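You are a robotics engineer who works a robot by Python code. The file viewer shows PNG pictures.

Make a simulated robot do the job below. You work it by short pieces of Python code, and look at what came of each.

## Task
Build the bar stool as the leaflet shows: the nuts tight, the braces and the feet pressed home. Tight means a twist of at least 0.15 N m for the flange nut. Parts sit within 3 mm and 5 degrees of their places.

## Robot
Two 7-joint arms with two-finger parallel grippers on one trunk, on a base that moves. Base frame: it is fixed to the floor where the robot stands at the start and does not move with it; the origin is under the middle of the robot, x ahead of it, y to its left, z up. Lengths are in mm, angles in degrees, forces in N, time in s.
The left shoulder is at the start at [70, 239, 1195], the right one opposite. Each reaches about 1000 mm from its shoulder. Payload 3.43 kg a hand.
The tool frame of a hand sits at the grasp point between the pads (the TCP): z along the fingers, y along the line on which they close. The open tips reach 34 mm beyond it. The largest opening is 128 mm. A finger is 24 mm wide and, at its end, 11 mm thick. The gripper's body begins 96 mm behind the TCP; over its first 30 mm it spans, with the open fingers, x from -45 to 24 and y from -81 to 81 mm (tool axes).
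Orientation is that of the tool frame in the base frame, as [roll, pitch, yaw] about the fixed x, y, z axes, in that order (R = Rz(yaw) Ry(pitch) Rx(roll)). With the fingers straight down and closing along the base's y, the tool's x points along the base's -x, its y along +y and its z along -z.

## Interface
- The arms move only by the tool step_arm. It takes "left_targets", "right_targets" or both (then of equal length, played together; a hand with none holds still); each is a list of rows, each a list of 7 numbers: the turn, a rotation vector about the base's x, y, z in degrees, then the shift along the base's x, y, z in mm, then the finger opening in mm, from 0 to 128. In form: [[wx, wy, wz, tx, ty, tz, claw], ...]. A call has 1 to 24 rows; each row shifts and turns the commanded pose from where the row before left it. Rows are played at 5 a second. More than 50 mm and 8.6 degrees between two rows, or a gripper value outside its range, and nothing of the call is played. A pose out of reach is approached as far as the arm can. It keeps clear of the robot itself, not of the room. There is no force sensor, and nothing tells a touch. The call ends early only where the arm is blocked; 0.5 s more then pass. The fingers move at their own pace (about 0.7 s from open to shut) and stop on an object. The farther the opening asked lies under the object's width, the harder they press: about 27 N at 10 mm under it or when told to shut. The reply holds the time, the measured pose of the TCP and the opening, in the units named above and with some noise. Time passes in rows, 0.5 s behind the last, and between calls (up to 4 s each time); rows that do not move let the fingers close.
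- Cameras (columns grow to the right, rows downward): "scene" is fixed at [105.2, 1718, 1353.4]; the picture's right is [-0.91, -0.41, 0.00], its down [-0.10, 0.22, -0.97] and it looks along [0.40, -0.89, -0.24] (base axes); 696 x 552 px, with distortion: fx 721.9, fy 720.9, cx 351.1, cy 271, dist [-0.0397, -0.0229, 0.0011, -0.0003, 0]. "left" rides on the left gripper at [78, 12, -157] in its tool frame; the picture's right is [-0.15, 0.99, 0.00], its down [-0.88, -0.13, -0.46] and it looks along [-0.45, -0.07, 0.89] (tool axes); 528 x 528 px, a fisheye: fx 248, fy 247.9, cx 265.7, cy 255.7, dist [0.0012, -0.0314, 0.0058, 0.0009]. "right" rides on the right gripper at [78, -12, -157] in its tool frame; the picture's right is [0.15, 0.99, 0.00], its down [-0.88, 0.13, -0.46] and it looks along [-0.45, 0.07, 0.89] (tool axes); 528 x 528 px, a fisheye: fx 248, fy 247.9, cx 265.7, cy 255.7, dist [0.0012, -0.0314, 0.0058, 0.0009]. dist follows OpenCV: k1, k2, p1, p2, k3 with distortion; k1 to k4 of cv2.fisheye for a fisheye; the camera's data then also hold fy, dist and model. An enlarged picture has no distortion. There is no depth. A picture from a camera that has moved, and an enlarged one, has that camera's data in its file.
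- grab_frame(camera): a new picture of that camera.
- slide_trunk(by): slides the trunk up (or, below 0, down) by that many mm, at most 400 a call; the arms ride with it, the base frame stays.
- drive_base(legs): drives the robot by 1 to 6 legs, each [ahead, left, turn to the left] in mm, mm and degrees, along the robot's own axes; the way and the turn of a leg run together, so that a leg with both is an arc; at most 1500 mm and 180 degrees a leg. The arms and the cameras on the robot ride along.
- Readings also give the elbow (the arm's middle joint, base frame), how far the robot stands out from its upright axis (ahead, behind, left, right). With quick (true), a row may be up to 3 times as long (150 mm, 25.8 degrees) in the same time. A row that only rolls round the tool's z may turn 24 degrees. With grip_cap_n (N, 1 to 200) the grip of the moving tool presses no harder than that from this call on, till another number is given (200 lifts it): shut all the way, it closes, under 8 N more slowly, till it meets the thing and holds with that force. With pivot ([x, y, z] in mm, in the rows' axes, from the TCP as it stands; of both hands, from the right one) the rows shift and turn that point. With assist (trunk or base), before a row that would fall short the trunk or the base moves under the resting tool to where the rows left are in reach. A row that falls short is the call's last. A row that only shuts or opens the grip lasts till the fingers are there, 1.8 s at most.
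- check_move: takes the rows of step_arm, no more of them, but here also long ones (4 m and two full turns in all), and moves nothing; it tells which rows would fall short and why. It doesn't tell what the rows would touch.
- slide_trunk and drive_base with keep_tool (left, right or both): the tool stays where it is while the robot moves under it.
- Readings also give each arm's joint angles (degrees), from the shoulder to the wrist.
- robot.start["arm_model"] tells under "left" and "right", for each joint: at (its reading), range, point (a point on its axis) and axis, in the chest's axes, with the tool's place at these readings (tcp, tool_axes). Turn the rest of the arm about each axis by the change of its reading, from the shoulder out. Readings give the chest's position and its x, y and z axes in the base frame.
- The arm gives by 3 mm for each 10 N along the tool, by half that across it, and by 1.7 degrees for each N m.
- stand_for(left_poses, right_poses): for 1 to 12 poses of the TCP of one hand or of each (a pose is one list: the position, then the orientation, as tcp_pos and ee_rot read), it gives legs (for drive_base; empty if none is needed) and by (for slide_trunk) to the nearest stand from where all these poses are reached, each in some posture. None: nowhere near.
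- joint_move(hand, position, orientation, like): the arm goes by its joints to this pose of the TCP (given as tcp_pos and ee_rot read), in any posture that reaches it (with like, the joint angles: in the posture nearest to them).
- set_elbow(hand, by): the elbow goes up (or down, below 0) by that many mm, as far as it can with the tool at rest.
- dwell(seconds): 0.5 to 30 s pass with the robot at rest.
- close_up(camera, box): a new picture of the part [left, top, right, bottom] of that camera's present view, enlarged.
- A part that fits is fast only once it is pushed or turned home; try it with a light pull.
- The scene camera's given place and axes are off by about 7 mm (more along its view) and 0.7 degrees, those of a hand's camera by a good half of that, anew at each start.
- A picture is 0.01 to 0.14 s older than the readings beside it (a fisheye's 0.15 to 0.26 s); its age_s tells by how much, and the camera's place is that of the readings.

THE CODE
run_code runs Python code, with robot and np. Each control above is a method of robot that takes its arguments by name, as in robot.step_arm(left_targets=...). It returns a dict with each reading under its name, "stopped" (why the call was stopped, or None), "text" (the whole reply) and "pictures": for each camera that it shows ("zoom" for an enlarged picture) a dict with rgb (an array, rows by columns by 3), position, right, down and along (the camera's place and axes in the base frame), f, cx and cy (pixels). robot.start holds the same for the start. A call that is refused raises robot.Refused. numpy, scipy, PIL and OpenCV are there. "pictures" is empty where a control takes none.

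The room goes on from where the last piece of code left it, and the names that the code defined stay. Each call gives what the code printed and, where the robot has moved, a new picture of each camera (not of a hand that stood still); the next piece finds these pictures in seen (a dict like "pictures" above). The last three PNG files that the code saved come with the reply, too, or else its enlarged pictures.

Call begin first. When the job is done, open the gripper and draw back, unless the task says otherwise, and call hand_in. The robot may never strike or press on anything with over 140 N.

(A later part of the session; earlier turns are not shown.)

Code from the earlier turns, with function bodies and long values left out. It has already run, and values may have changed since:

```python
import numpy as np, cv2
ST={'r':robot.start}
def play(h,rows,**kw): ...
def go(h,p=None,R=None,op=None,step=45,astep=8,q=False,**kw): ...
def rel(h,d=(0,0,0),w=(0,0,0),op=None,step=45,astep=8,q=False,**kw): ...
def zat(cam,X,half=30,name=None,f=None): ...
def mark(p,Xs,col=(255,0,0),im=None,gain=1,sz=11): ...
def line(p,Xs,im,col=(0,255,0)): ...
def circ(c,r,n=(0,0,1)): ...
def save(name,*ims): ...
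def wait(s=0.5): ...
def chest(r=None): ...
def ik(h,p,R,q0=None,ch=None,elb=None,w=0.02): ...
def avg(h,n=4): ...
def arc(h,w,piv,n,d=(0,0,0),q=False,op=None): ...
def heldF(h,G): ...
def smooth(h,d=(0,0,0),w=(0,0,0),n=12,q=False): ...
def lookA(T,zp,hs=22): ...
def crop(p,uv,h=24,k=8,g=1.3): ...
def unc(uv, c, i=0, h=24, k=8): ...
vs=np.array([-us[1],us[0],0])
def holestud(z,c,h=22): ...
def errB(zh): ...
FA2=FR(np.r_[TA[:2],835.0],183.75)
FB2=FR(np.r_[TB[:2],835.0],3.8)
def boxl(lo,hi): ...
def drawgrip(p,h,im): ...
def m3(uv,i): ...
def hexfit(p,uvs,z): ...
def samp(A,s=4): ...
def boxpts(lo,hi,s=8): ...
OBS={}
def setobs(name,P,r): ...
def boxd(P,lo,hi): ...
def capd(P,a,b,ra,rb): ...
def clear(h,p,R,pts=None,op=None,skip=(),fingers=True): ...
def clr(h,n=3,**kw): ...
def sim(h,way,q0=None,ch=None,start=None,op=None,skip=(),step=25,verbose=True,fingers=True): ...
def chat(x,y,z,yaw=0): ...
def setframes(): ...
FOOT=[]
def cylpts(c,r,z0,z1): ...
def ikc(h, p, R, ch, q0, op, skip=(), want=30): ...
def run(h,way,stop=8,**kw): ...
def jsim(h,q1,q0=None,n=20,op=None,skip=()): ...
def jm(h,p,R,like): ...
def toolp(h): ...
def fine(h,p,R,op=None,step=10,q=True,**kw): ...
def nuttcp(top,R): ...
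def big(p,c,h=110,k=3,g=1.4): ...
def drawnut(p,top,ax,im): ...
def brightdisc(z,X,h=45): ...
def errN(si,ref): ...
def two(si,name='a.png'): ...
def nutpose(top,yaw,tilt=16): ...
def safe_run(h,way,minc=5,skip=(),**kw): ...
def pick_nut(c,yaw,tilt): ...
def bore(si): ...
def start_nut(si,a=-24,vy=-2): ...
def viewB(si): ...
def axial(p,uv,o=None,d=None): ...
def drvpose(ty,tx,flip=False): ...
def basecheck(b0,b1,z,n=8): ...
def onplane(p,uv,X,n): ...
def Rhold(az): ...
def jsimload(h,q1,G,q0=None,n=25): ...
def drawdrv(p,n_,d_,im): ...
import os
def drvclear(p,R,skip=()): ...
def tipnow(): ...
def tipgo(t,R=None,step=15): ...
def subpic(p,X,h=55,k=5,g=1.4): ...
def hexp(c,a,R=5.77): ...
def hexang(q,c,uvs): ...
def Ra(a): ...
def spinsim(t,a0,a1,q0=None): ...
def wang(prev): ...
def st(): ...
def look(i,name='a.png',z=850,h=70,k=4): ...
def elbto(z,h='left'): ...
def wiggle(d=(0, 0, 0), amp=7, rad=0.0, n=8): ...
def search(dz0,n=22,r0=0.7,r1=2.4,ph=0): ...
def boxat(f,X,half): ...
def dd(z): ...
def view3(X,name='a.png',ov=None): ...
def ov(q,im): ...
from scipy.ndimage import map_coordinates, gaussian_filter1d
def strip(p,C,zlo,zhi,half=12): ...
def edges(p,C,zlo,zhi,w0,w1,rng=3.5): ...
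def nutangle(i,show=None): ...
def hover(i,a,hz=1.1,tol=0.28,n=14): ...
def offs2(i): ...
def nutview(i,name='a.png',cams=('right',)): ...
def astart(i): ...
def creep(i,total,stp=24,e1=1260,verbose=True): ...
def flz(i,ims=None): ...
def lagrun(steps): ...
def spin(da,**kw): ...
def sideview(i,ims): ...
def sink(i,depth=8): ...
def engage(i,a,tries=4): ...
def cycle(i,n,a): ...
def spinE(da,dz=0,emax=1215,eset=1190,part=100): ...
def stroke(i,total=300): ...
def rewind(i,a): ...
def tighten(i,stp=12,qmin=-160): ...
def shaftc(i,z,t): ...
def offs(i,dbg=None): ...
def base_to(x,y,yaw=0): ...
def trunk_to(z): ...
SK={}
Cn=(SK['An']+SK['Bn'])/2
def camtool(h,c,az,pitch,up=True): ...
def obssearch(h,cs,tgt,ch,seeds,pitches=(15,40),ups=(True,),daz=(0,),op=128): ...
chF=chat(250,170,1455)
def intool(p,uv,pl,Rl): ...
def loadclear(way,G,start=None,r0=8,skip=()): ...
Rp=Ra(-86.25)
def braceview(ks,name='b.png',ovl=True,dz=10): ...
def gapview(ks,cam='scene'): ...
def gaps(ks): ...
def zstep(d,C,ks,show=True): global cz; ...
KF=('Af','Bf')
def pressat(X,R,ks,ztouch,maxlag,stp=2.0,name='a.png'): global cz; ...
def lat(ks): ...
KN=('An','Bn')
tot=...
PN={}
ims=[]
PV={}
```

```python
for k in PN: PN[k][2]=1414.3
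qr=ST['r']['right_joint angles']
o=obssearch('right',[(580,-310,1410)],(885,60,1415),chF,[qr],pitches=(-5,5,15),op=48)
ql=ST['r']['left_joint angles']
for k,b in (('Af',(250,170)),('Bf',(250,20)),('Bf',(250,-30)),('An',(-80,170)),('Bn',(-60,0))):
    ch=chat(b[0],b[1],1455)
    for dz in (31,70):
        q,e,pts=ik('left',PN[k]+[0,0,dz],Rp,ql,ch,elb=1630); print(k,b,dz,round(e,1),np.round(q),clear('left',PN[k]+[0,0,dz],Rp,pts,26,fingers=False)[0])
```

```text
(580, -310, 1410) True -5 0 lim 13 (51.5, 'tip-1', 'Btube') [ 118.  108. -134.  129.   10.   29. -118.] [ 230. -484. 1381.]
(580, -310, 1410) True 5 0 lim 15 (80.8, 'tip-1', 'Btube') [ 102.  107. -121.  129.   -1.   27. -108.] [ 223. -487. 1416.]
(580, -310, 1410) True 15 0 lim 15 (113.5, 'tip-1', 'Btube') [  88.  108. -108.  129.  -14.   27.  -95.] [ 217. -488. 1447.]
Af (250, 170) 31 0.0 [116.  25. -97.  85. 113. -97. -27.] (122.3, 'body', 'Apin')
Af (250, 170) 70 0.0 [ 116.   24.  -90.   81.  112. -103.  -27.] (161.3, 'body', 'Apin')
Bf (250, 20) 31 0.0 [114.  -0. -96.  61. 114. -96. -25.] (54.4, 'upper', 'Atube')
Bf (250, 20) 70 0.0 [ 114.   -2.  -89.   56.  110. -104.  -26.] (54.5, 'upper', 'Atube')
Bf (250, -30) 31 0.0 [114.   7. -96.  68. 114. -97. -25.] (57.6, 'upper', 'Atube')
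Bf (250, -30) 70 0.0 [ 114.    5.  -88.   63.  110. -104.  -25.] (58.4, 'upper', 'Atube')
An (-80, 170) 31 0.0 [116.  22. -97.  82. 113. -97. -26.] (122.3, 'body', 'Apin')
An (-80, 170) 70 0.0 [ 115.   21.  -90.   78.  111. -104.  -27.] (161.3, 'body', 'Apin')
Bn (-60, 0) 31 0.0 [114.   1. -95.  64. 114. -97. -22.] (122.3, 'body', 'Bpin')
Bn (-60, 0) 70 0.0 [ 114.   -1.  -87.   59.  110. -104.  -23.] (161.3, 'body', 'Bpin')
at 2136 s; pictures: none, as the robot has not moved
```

```python
c_,_,_,_,p_,R_,q_=o[1]; sh=chest()[0]-chF[0]; sh[2]=0
ok=safe_run('right',[(p_+sh,R_)],step=30)
ok=ok and safe_run('left',[([400,330,1500],Rp),([360,480,1420],Rp),([350,480,1150],Rp)],step=40,op=50)
basecheck((-102,170),(248,170),1455,6)
```

```text
[ 332.39 -204.57 1320.18] err 0.0 (201.8, 'wrist', 'sidestuff') q [ 103.  107. -121.  129.   -1.   27. -108.] elb [-129. -491. 1417.]
at [ 332.8 -203.9 1318.8] q [ 102.  108. -120.  129.   -0.   28. -109.] elb [-134. -488. 1420.] [(201.5, 'tip1', 'Btube'), (214.2, 'tip-1', 'Btube')]
[ 400.  330. 1500.] err 0.0 (58.7, 'tip1', 'Apin') q [ 124.   36.  -92.  105.  122. -100.  -15.] elb [ 269.  633. 1661.]
[ 360.  480. 1420.] err 0.0 (126.2, 'tip1', 'Atube') q [ 120.   59.  -94.  120.  114. -101.  -24.] elb [ 181.  757. 1581.]
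[ 350.  480. 1150.] err 0.0 (210.1, 'bump', 'Atube') q [  94.   62. -108.  129.   82.  -77.  -19.] elb [ 194.  769. 1465.]
at [ 401.1  328.  1502.1] q [ 124.   36.  -91.  106.  122. -100.  -14.] elb [ 267.  636. 1662.] [(111.2, 'tip1', 'Atube'), (123.4, 'fin1', 'Atube')]
at [ 359.5  483.  1417.5] q [ 119.   60.  -93.  121.  114. -101.  -23.] elb [ 184.  763. 1579.] [(239.1, 'fin1', 'Atube'), (241.0, 'bump', 'Atube')]
at [ 351.5  479.6 1148.4] q [  94.   62. -108.  130.   82.  -78.  -18.] elb [ 197.  772. 1461.] [(220.3, 'wrist', 'Atube'), (226.3, 'bump', 'Atube')]
[-102.  170.] [(222.0, 'wrist', 'Atube'), (201.4, 'tip1', 'Btube')]
[-32. 170.] [(187.8, 'wrist', 'Atube'), (158.1, 'tip1', 'Btube')]
[ 38. 170.] [(159.1, 'wrist', 'Atube'), (114.3, 'tip-1', 'Btube')]
[108. 170.] [(136.2, 'wrist', 'Atube'), (94.2, 'tip-1', 'Btube')]
[178. 170.] [(120.0, 'wrist', 'Atube'), (86.9, 'tip-1', 'Btube')]
[248. 170.] [(111.2, 'wrist', 'Atube'), (80.6, 'tip-1', 'Btube')]
at 2144 s; pictures: scene, right, left
```

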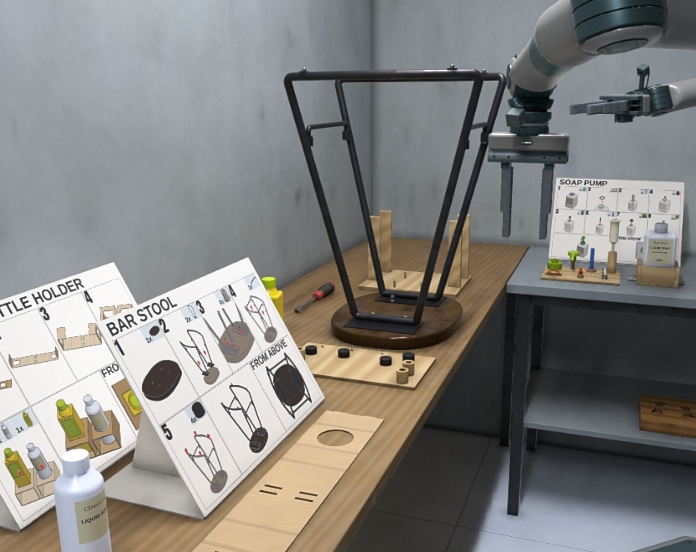

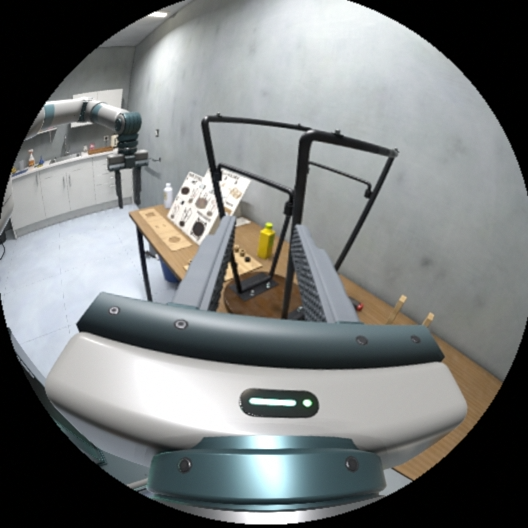

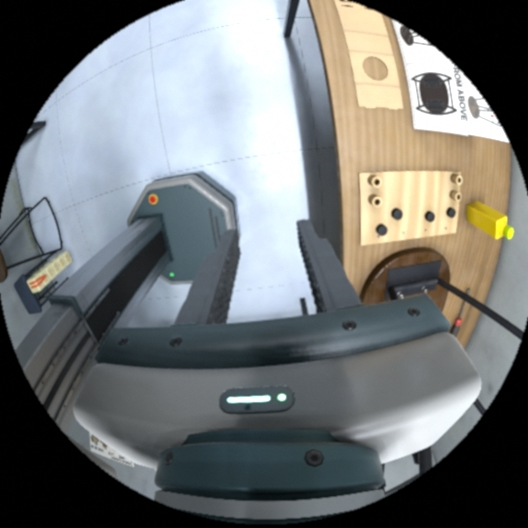

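```python
base_to(200,170); base_to(248,170); print(clr('left',1),clr('right',1))
FT=[np.array(f,float) for f in FOOT]
ok=safe_run('left',[([FT[2][0],FT[2][1]+10,1000],Rp),([FT[2][0],FT[2][1],920],Rp)],step=30,op=46); wait(0.5)
def footview(i,name='a.png'):
    X=np.r_[FT[i][:2],821]; zl=zat('left',X,33); ql=subpic(zl,X,130,2); zs=zat('scene',X,44); qs=subpic(zs,X,65,4); ims=[]
    for q in (ql,qs):
        im=q['rgb'].copy(); line(q,circ(X,13),im); line(q,circ(X-[0,0,13.5],13),im,(255,0,0)); ims.append(im)
    save(name,*ims); return ql,qs
ql_,qs_=footview(2)
```

```text
base [195.0, 169.0, -0.4] [197.0, 167.4, 1455.0]
base [253.8, 168.8, 0.1] [249.2, 169.0, 1456.2]
[(109.4, 'wrist', 'Atube')] [(81.9, 'tip-1', 'Btube')]
[ 743.24  398.43 1000.  ] err 0.0 (94.7, 'wrist', 'Atube') q [  78.   44. -111.  113.   69.  -67.  -12.] elb [ 634.  684. 1379.]
[743.24 388.43 920.  ] err 0.0 (65.8, 'tip-1', 'foot2') q [  71.   40. -113.  105.   64.  -61.  -11.] elb [ 640.  659. 1331.]
at [744.6 397.9 999.6] q [  78.   45. -111.  115.   69.  -68.  -10.] elb [ 635.  687. 1377.] [(115.6, 'fin1', 'bottle'), (120.7, 'tip1', 'bottle')]
at [744.3 389.7 920.7] q [  70.   40. -113.  106.   63.  -62.  -11.] elb [ 639.  663. 1331.] [(66.3, 'tip-1', 'foot2'), (66.6, 'tip1', 'foot2')]
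at 2152 s; pictures: scene, right, left, a.png
```

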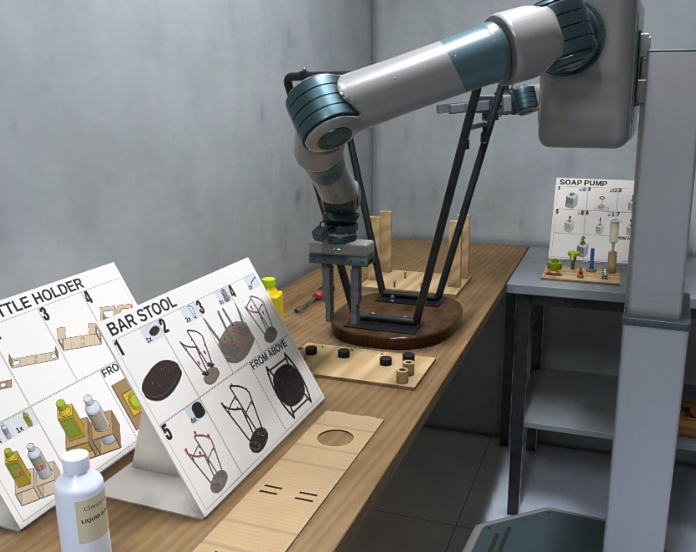

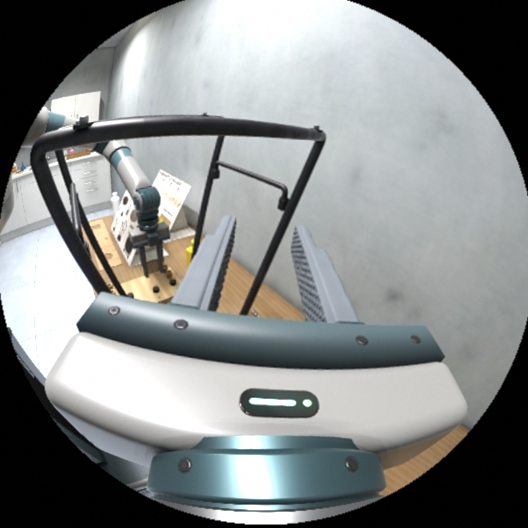

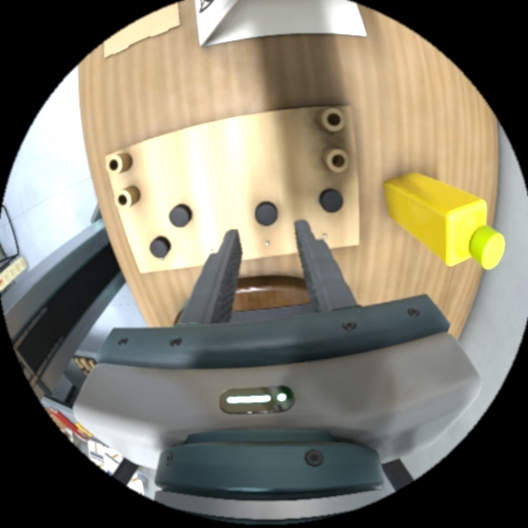

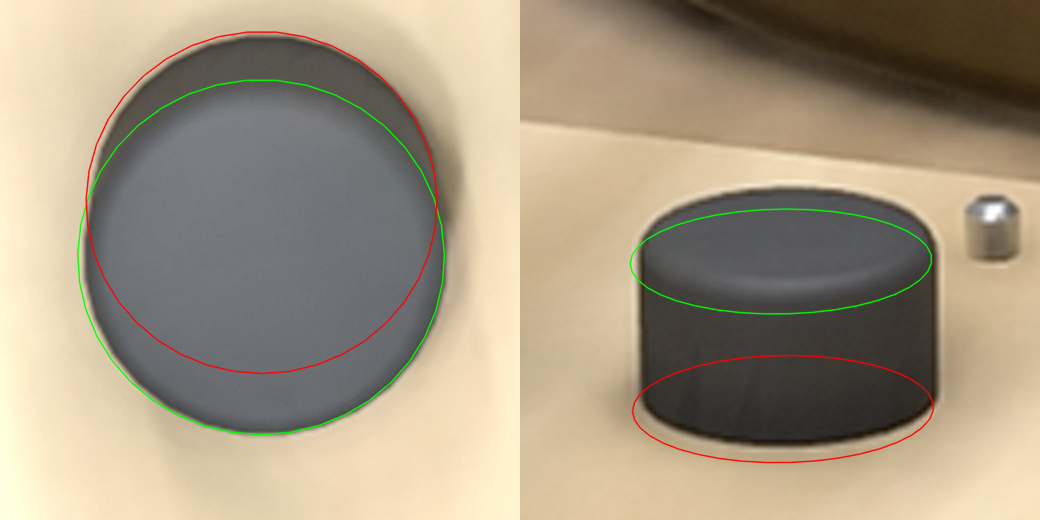

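```python
def pickfoot(i,dxy=(0,0)):
    X=np.r_[FT[i][:2]+np.array(dxy),845.3]
    go('left',X+[0,0,25],Rp,op=40,step=20,q=True); wait(0.5); e=fine('left',X+[0,0,1.0],Rp,step=6)
    for k in range(3):
        p_=toolp('left')[0]; e=p_-X
        if np.hypot(*e[:2])<0.9 and abs(e[2])<1.0: break
        rel('left',-e,q=True); wait(0.5)
    print('grasp err',e); play('left',[[0,0,0,0,0,0,30.]]); play('left',[[0,0,0,0,0,0,0.]]); wait(0.8); print('op',ST['r']['left_opening'])
    rel('left',(0,0,50),step=12,q=True); wait(0.5); OBS.pop('foot%d'%i,None)
def heldview(name='a.png',FG=(0,0,36.8)):
    pl,Rl=toolp('left'); X=pl+Rl@np.array(FG); ims=[]; out=[]
    for cam,half,h,k in (('left',33,250,1),('scene',44,62,4)):
        z=zat(cam,X+[0,0,8],half); q=subpic(z,X+[0,0,8],h,k,g=1.7); im=q['rgb'].copy(); line(q,circ(X,12.8),im,(255,0,0)); line(q,circ(X+[0,0,14],12.8),im); ims.append(im); out.append(q)
    save(name,*ims); return out
pickfoot(2,(0.1,-0.2)); hv=heldview()
```

```text
grasp err [ 0.17  0.65 -0.39]
op 24.9
at 2162 s; pictures: scene, left, a.png
```

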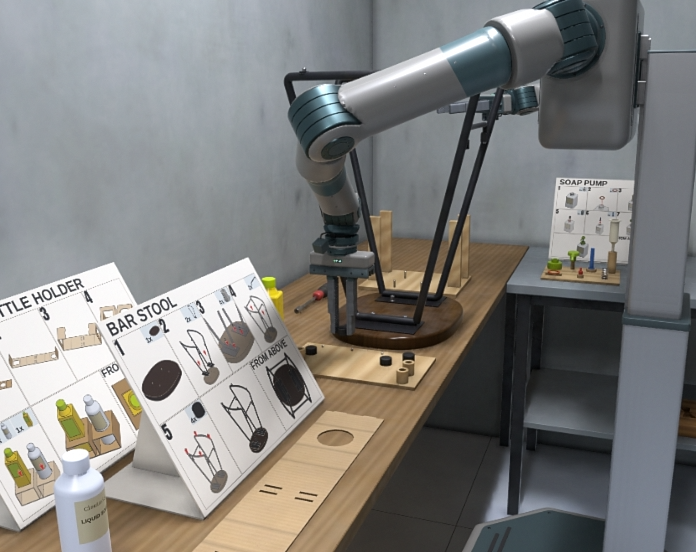

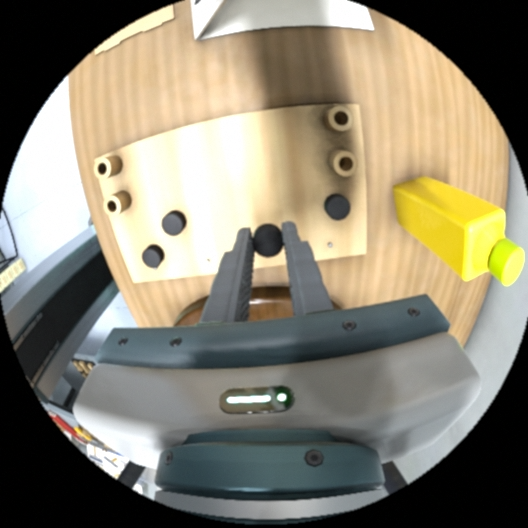

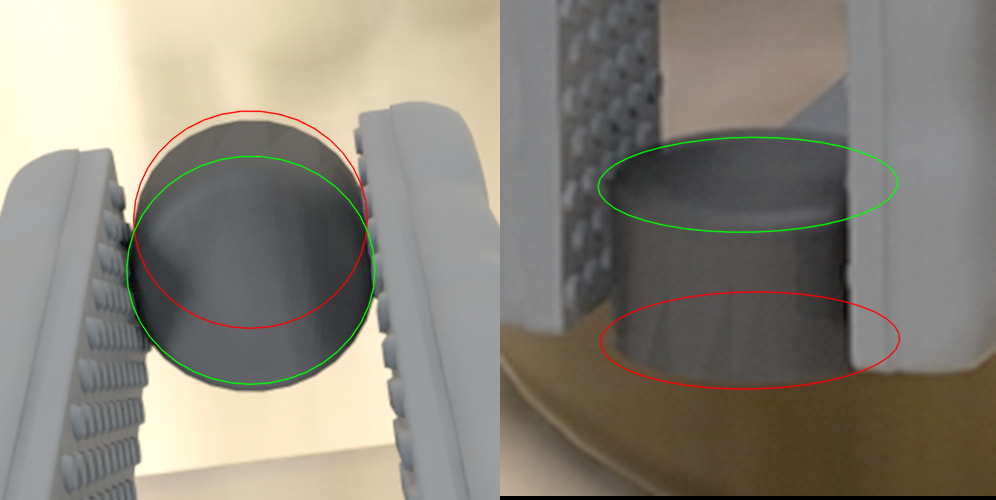

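```python
FG=np.array([-1.0,0,36.5])
def upway(x): return [([x,430,1000],Rp),([730,490,1200],Rp),([750,490,1420],Rp),([790,440,1500],Rp)]
ok=safe_run('left',upway(743)+[(PN['Af']+[0,-8,95],Rp)],step=35); wait(0.5)
def pinview(k,name='a.png',zc=0):
    pl,Rl=toolp('left'); X=PN[k]-[0,0,7.4]; ims=[]; out={}
    for cam,half,h,kk in (('left',33,240,1),('right',33,120,2),('scene',44,60,4)):
        C=X+[0,0,zc if cam!='left' else 0]; z=zat(cam,C,half); q=subpic(z,C,h,kk,g=1.6); im=q['rgb'].copy(); line(q,circ(X,11),im); line(q,circ(pl+Rl@FG,12.8),im,(255,0,0)); ims.append(im); out[cam]=q
    save(name,*ims); return out
pv=pinview('Af')
```

```text
[ 743.  430. 1000.] err 0.0 (81.0, 'tip1', 'holders') q [  78.   49. -111.  114.   69.  -66.  -15.] elb [ 616.  707. 1383.]
[ 730.  490. 1200.] err 0.0 (101.7, 'wrist', 'Atube') q [  98.   62. -104.  125.   90.  -82.  -24.] elb [ 545.  769. 1482.]
[ 750.  490. 1420.] err 0.0 (123.7, 'bump', 'Atube') q [ 118.   58.  -94.  113.  112. -102.  -29.] elb [ 548.  748. 1574.]
[ 790.  440. 1500.] err 0.0 (126.8, 'tip-1', 'Atube') q [ 122.   46.  -92.   99.  116. -107.  -29.] elb [ 591.  690. 1625.]
[ 873.83  282.62 1509.3 ] err 0.0 (55.1, 'tip1', 'Apin') q [ 119.   23.  -93.   78.  115. -104.  -28.] elb [ 676.  541. 1652.]
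at [741.2 427.4 999.3] q [  78.   49. -112.  115.   69.  -67.  -14.] elb [ 616.  708. 1379.] [(136.1, 'cam', 'leaflet'), (140.3, 'wrist', 'Atube')]
at [ 731.8  491.8 1200. ] q [  98.   63. -103.  125.   89.  -82.  -24.] elb [ 545.  775. 1481.] [(125.2, 'wrist', 'Atube'), (133.1, 'neck', 'Atube')]
at [ 746.7  488.9 1420.2] q [ 119.   58.  -94.  114.  112. -102.  -28.] elb [ 548.  754. 1578.] [(155.2, 'fin-1', 'Atube'), (156.2, 'tip-1', 'Atube')]
at [ 789.   438.5 1500. ] q [ 124.   46.  -94.  101.  117. -105.  -29.] elb [ 588.  697. 1635.] [(125.4, 'tip-1', 'Atube'), (126.9, 'tip1', 'Atube')]
at [ 875.2  284.  1508.3] q [ 120.   23.  -94.   79.  116. -102.  -28.] elb [ 672.  547. 1659.] [(55.3, 'tip-1', 'Apin'), (55.3, 'tip1', 'Apin')]
at 2172 s; pictures: scene, left, a.png
```

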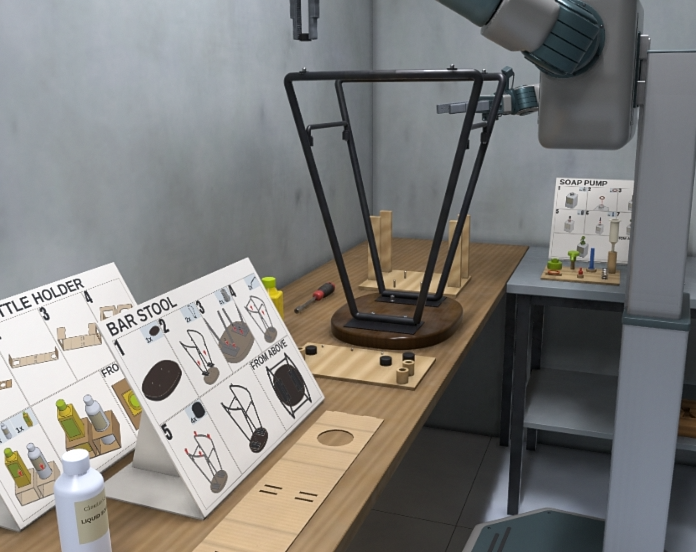

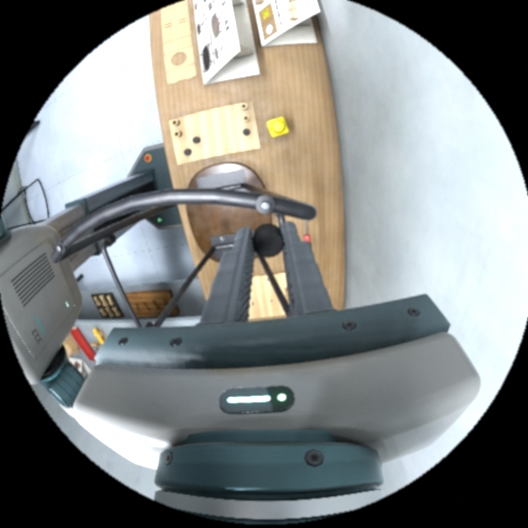

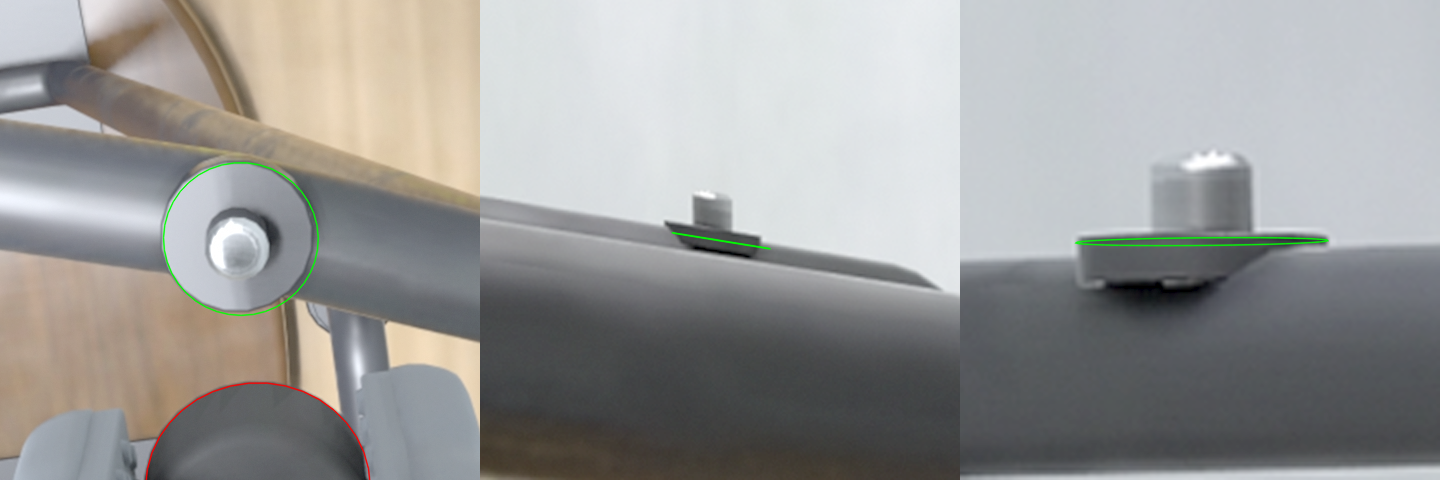

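```python
def footto(k,h,dxy=(0,0),step=6):
    tgt=PN[k]+[dxy[0],dxy[1],h]-Rp@FG
    return fine('left',tgt,Rp,step=step)
footto('Af',15,step=15); print(footto('Af',2.5)); pv=pinview('Af',zc=7)
```

```text
[ 1.71  1.05 -0.61]
at 2175 s; pictures: scene, left, a.png
```

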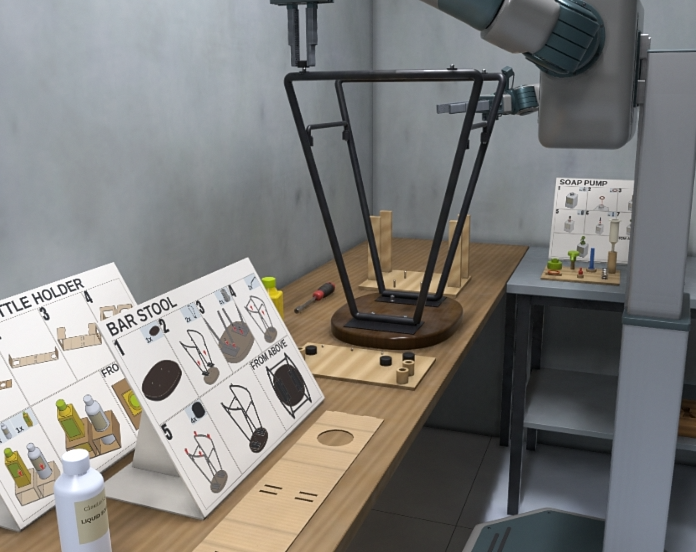

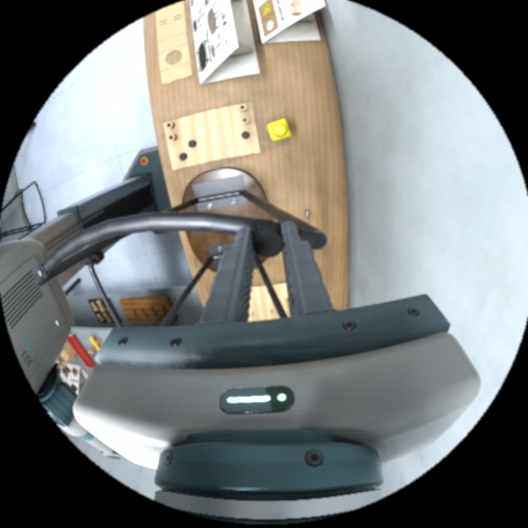

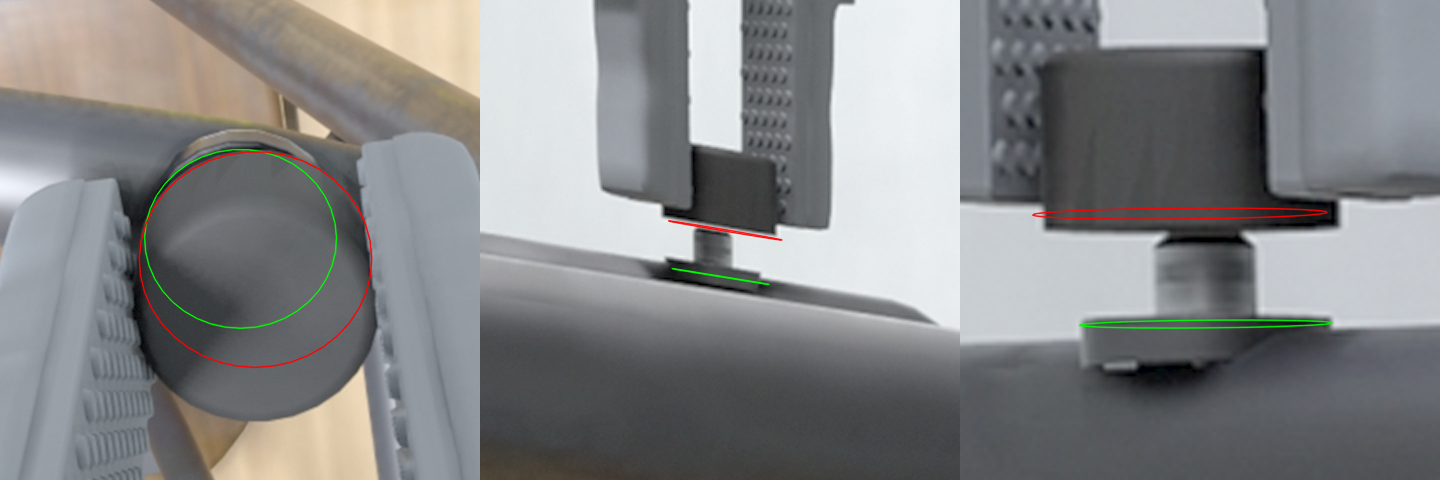

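```python
def prof(p,C,zlo,zhi,half=18):
    s,e,I=strip(p,C,zlo,zhi,half=half); return s,e,gaussian_filter1d(I.mean((0,2)),1.5,order=1)
def pair(s,g,w0,w1,c0,rng):
    best=(-1,)
    for c in np.arange(c0-rng,c0+rng,0.05):
        for w in np.arange(w0,w1+.01,0.1):
            sc=max(0,-np.interp(c-w/2,s,g))**0.5*max(0,np.interp(c+w/2,s,g))**0.5
            if sc>best[0]: best=(sc,c,w)
    return best
def footoff(k,cams=('scene','right'),dbg=None):
    A=[];b=[];inf=[]
    for cam in cams:
        z=zat(cam,PN[k],44 if cam=='scene' else 33)
        # height of the foot's lower edge: profile 8.5 mm beside the pin
        s,e,I=strip(z,PN[k],PN[k][2]-6,PN[k][2]+12,half=18); zz=np.arange(PN[k][2]-6,PN[k][2]+12,0.3); G=I.mean(2)
        sc,cp,wp=max(pair(s,gaussian_filter1d(G[(zz>z0)&(zz<z0+2.5)].mean(0),1.5,order=1),8.6,9.4,0,5)+(z0,) for z0 in PN[k][2]+np.array([-5.5,-4,-2.5]))[:3]
        col=G[:,(np.abs(s-cp)>6.5)&(np.abs(s-cp)<9)].mean(1); d=gaussian_filter1d(col,1,order=1); zb=zz[np.argmin(d)]
        sc2,cf,wf=pair(s,gaussian_filter1d(G[(zz>zb+0.5)&(zz<zb+1.8)].mean(0),1.5,order=1),25.0,26.2,cp,4.5)
        A.append(e); b.append(cf-cp); inf+=[cp,cf,wf,zb-PN[k][2]]
        if dbg is not None:
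            im=cv2.resize(np.clip(I[::-1]*16,0,255).astype(np.uint8),None,fx=2,fy=6)
            for x in (cp-wp/2,cp+wp/2): im[::4,int((x+18)*20+.5)]=(0,255,0)
            for x in (cf-wf/2,cf+wf/2): im[::4,int((x+18)*20+.5)]=(255,0,0)
            dbg.append(im)
    return np.linalg.solve(np.array(A),b),np.array(inf)
dbg=[]; print(footoff('Af',dbg=dbg)); rel('left',(-1.55,0.15,0.5),q=True); wait(0.5); print(footoff('Af',dbg=dbg)); save('a.png',np.vstack(dbg[:2]),np.vstack(dbg[2:]))
```

```text
(array([ 1.55, -0.47]), array([ 0.1 , -1.05, 25.5 ,  0.3 , -1.7 , -0.1 , 25.2 ,  2.4 ]))
(array([-0.45, -1.5 ]), array([ 0.05,  1.15, 25.7 ,  0.6 , -1.8 , -1.55, 25.3 ,  2.7 ]))
at 2176 s; pictures: scene, a.png
```

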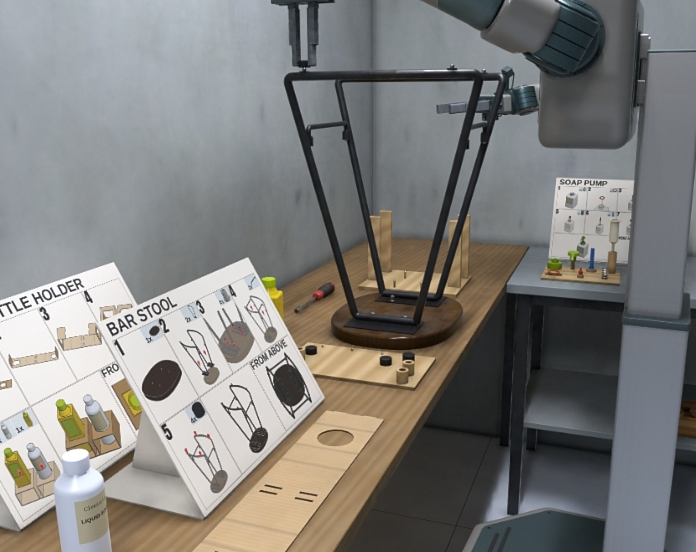

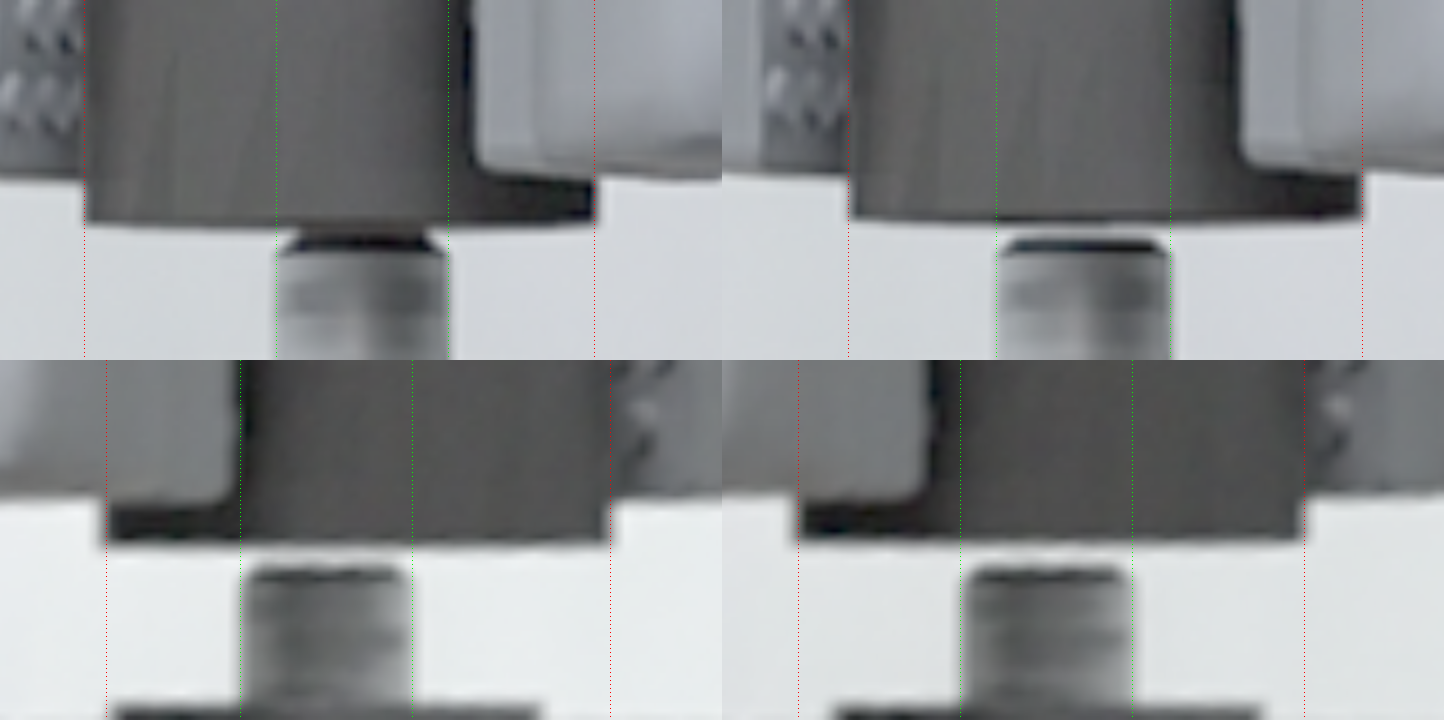

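```python
def centre(k,tol=0.4,n=8,cams=('scene','right')):
    es=[]; cx=np.zeros(2)
    for j in range(n):
        o,inf=footoff(k,cams); print('  ',o,inf)
        if np.hypot(*o)<tol: return True
        if np.hypot(*o)>5: return False
        es.append(o-cx); d=-(np.mean(es[-3:],0)+cx); dz=np.clip(0.9-inf[3],-1,1) if 'scene'==cams[0] else 0
        rel('left',np.r_[d,dz],q=True); wait(0.5); cx=cx+d
    return False
def sideims(k,zc=3):
    ims=[]
    for cam,half,h,kk in (('right',33,90,2),('scene',44,45,4)):
        C=PN[k]+[0,0,zc-7.4]; z=zat(cam,C,half); ims.append(subpic(z,C,h,kk,g=1.6)['rgb'])
    return np.vstack(ims)
ok=centre('Af'); ims=[sideims('Af',7)]
if ok:
    cz=toolp('left')[0][2]
    for d in (-5,-2.5,-2):
        rel('left',(0,0,d),step=5,q=True); wait(0.5); cz+=d; p_,R_=toolp('left'); print(p_+R_@FG-PN['Af'],'lag %.1f'%(p_[2]-cz)); ims.append(sideims('Af',7))
        if p_[2]-cz>2.5: break
save('a.png',*ims)
```

```text
[-0.42 -1.44] [ 0.1   1.15 25.7   0.6  -1.8  -1.55 25.3   2.7 ]
   [-0.14  0.05] [ 0.1   0.2  25.6   0.9  -1.8  -1.95 25.1   3.  ]
[ 0.67  1.89 -3.1 ] lag 0.5
[ 0.68  2.46 -5.44] lag 0.6
[ 0.03  3.04 -6.57] lag 1.5
at 2180 s; pictures: scene, left, a.png
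```

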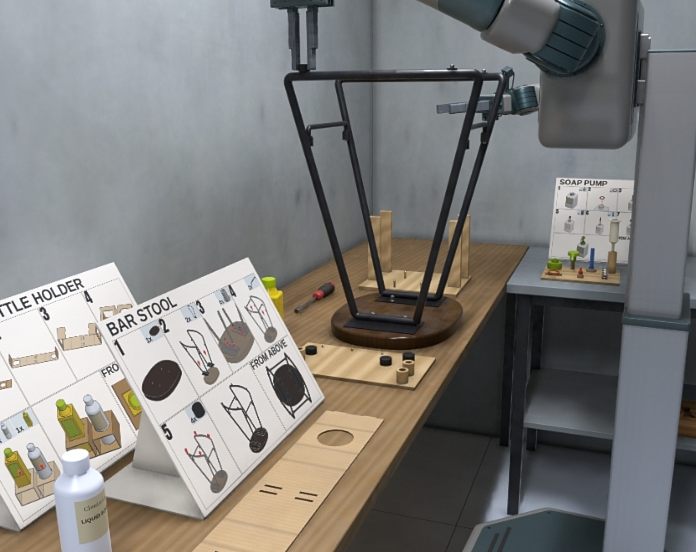

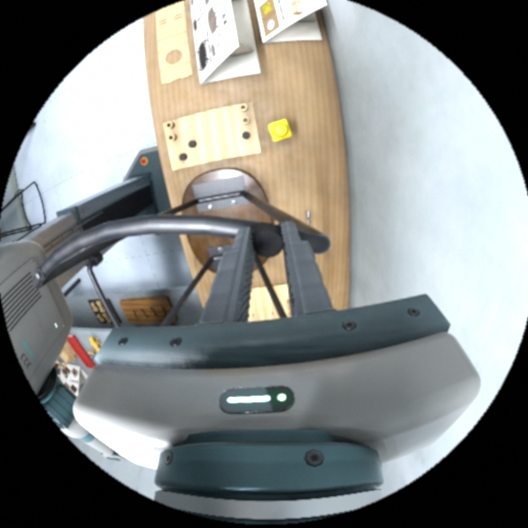

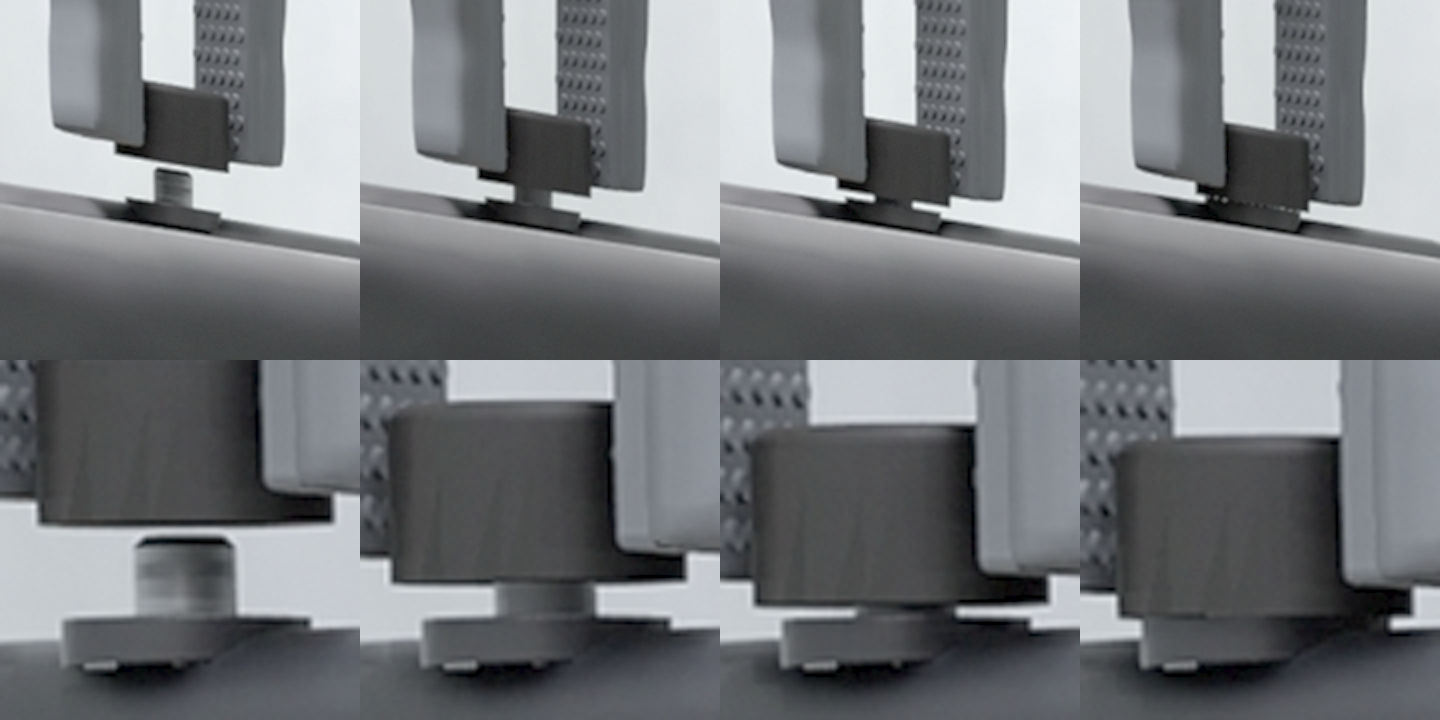

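```python
def pressfoot(k,maxlag=12.5,stp=2.0,mon=KF,name='a.png'):
    global cz
    p0=toolp('left')[0]; X=p0+Rp@np.r_[FG[:2],0]; 
    play('left',[[0,0,0,0,0,0,42.]]); wait(0.5); rel('left',(0,0,24),step=8,q=True); wait(0.5); ims=[sideims(k,7)]
    play('left',[[0,0,0,0,0,0,0.]]); wait(0.5); zt=p0[2]+12.5
    fine('left',np.r_[X[:2],zt+3.5],Rp,step=4); cz=toolp('left')[0][2]; g0=np.r_[gaps(mon),lat(mon)]; log=[]
    while True:
        rel('left',(0,0,-stp),step=1.5,q=True); wait(0.5); cz-=stp; p_=toolp('left')[0]; g=np.r_[gaps(mon),lat(mon)]; lag=p_[2]-cz
        print(p_-np.r_[X[:2],zt],'lag %.1f'%lag,g-g0)
        if lag>maxlag or cz<zt-maxlag-4 or np.abs(g-g0).max()>0.5: break
    ims.append(sideims(k,7)); rel('left',(0,0,zt+10-cz),step=3,q=True); wait(0.5); ims.append(sideims(k,7)); print('after',np.r_[gaps(mon),lat(mon)]-g0); save(name,*ims)
    return np.r_[X[:2],p0[2]]
GP={}; GP['Af']=pressfoot('Af')
```

```text
[-0.34  0.93  2.09] lag -0.2 [0.   0.   0.01 0.  ]
[-0.64  0.83  0.91] lag 0.6 [0.05 0.   0.01 0.  ]
[-1.14  0.99  1.  ] lag 2.7 [0. 0. 0. 0.]
[-0.86  1.42  0.49] lag 4.2 [0.05 0.   0.   0.  ]
[-0.95  1.52  0.49] lag 6.2 [0. 0. 0. 0.]
[-0.75  1.19  0.46] lag 8.2 [0.   0.05 0.01 0.  ]
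[-1.18  1.31  0.21] lag 9.9 [0.   0.   0.02 0.  ]
[-1.13  1.25  0.19] lag 11.9 [0.   0.   0.02 0.  ]
[-1.2   1.32  0.2 ] lag 13.9 [0.   0.   0.02 0.  ]
after [0.   0.05 0.07 0.04]
at 2199 s; pictures: scene, left, a.png
```

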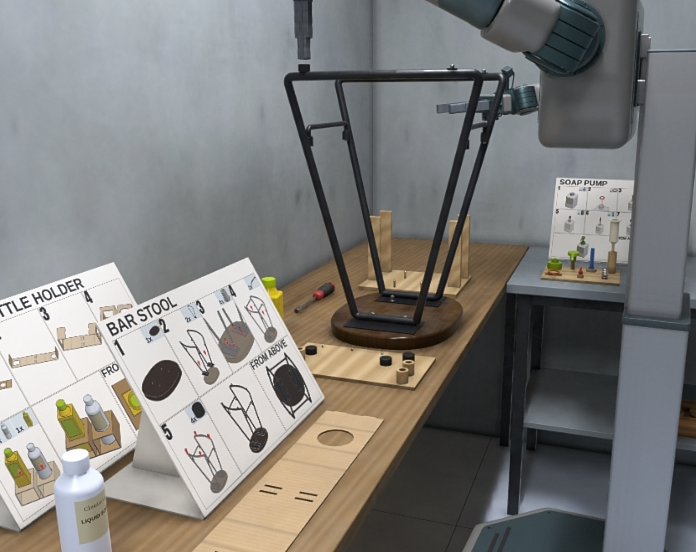

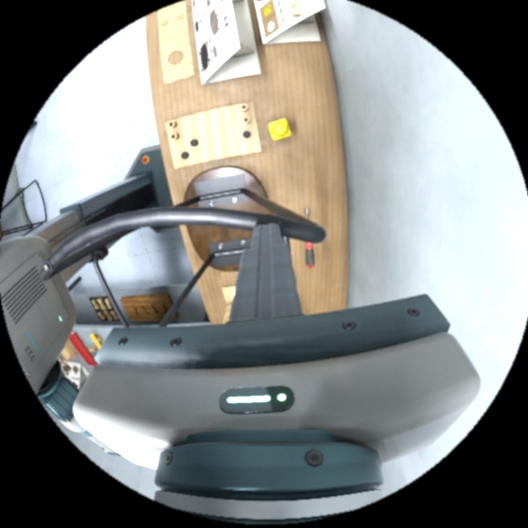

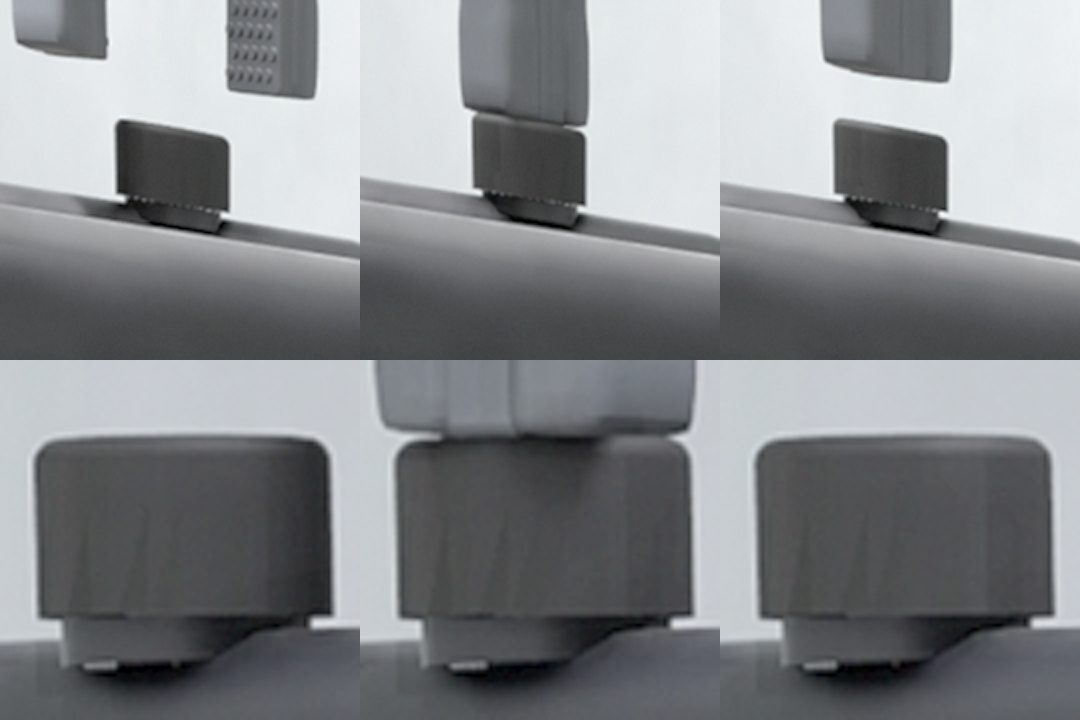

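```python
def pulltest(k,steps=(1,0.7,0.7),name='a.png'):
    global cz
    play('left',[[0,0,0,0,0,0,40.]]); wait(0.5); e=fine('left',GP[k]-Rp@np.r_[FG[:2],0]+[0,0,1],Rp,step=6)
    if np.hypot(*e[:2])>0.9: rel('left',(-e[0],-e[1],0),q=True); wait(0.5)
    play('left',[[0,0,0,0,0,0,30.]]); play('left',[[0,0,0,0,0,0,0.]]); wait(0.8); z0=cz=toolp('left')[0][2]; ims=[sideims(k,7)]
    for d in steps:
        rel('left',(0,0,d),q=True); wait(0.5); cz+=d; z=toolp('left')[0][2]; print('cmd %.1f'%(cz-z0),'rose %.2f'%(z-z0),ST['r']['left_opening'])
    ims.append(sideims(k,7)); rel('left',(0,0,z0-cz),q=True); wait(0.5); play('left',[[0,0,0,0,0,0,42.]]); wait(0.5); rel('left',(0,0,30),step=10,q=True); wait(0.5); ims.append(sideims(k,7)); save(name,*ims)
    return z-z0
print(pulltest('Af'))
```

```text
cmd 1.0 rose 0.03 25.2
cmd 1.7 rose -0.01 25.2
cmd 2.4 rose 2.61 25.2
2.6053915948930353
at 2212 s; pictures: scene, left, a.png
```

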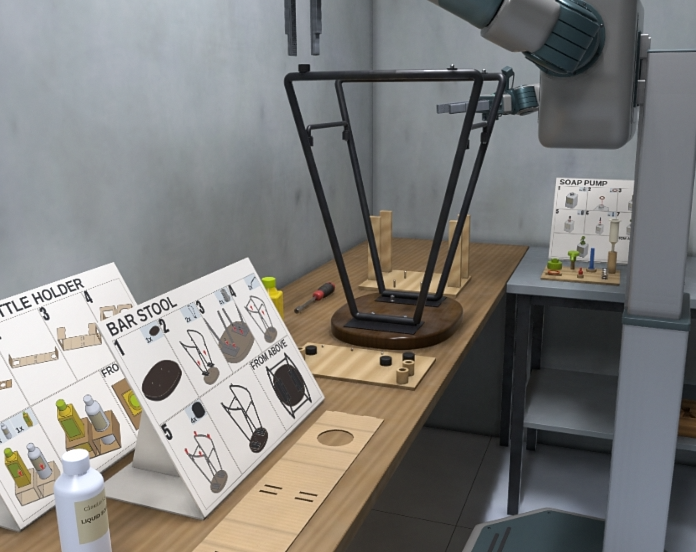

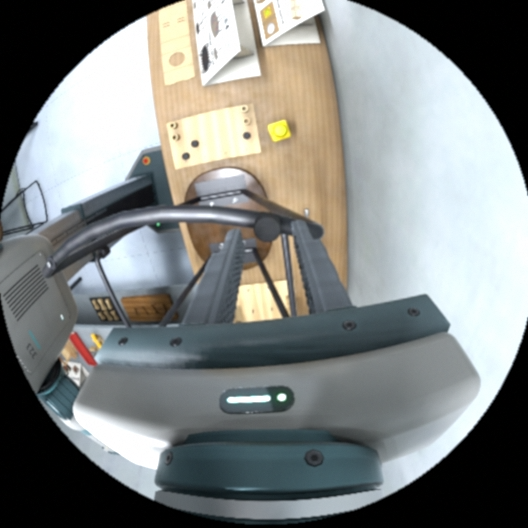

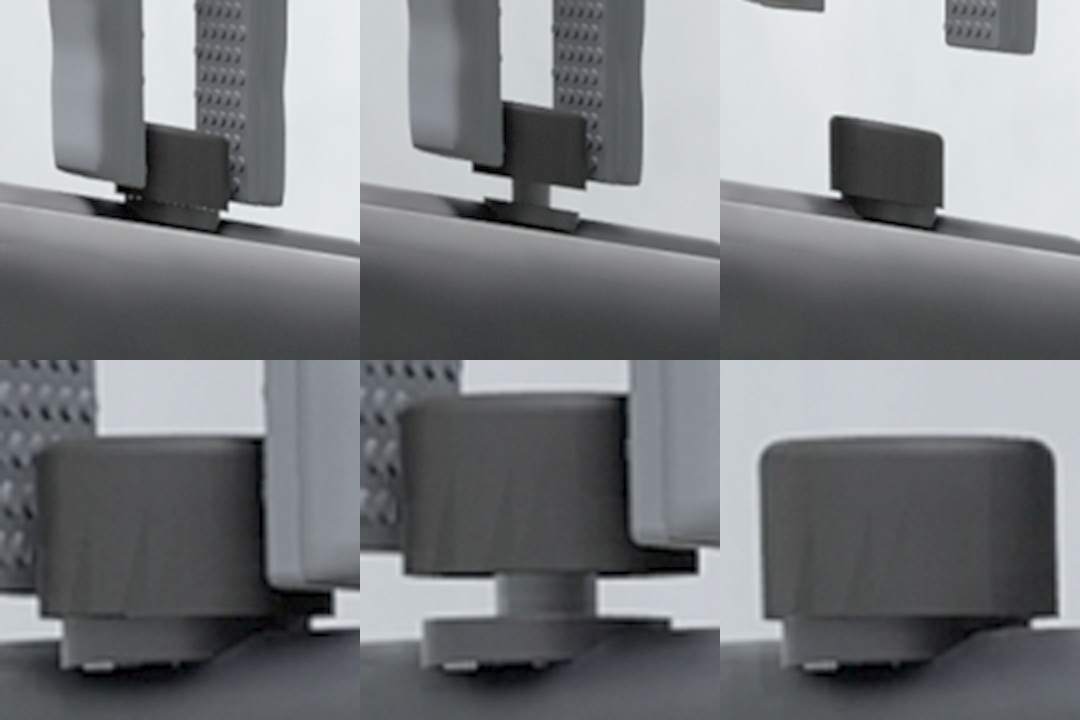

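```python
def press2(k,maxlag=9,stp=2.0,mon=KF,name='a.png'):
    global cz
    X=GP[k]; zt=X[2]+12.9; ims=[sideims(k,7)]
    play('left',[[0,0,0,0,0,0,0.]]); wait(0.5); fine('left',np.r_[X[:2],zt+3],Rp,step=5); cz=toolp('left')[0][2]; g0=np.r_[gaps(mon),lat(mon)]; got=0
    while True:
        rel('left',(0,0,-stp),step=1.5,q=True); wait(0.5); cz-=stp; p_=toolp('left')[0]; g=np.r_[gaps(mon),lat(mon)]; lag=p_[2]-cz
        print(p_-np.r_[X[:2],zt],'lag %.1f'%lag,g-g0)
        if lag>2 and not got: ims.append(sideims(k,7)); got=1
        if lag>maxlag or cz<zt-maxlag-4 or np.abs(g-g0).max()>0.5: break
    rel('left',(0,0,zt+12-cz),step=3,q=True); wait(0.5); ims.append(sideims(k,7)); save(name,*ims)
press2('Af',12)
```

```text
[-0.6  -0.8   0.27] lag -1.3 [0.   0.   0.   0.01]
[ 0.01 -0.5   0.13] lag 0.6 [0.05 0.   0.01 0.01]
[ 0.03 -0.42  0.11] lag 2.6 [0. 0. 0. 0.]
[ 0.13 -0.39  0.07] lag 4.5 [0. 0. 0. 0.]
[ 0.26 -0.17  0.04] lag 6.5 [ 0.05  0.   -0.02 -0.01]
[ 0.07 -0.65  0.37] lag 8.8 [ 0.    0.    0.   -0.01]
[ 0.3  -0.61  0.32] lag 10.8 [ 0.    0.05  0.   -0.01]
[0.22 0.04 0.62] lag 13.1 [0.   0.   0.01 0.  ]
at 2227 s; pictures: scene, left, a.png
```

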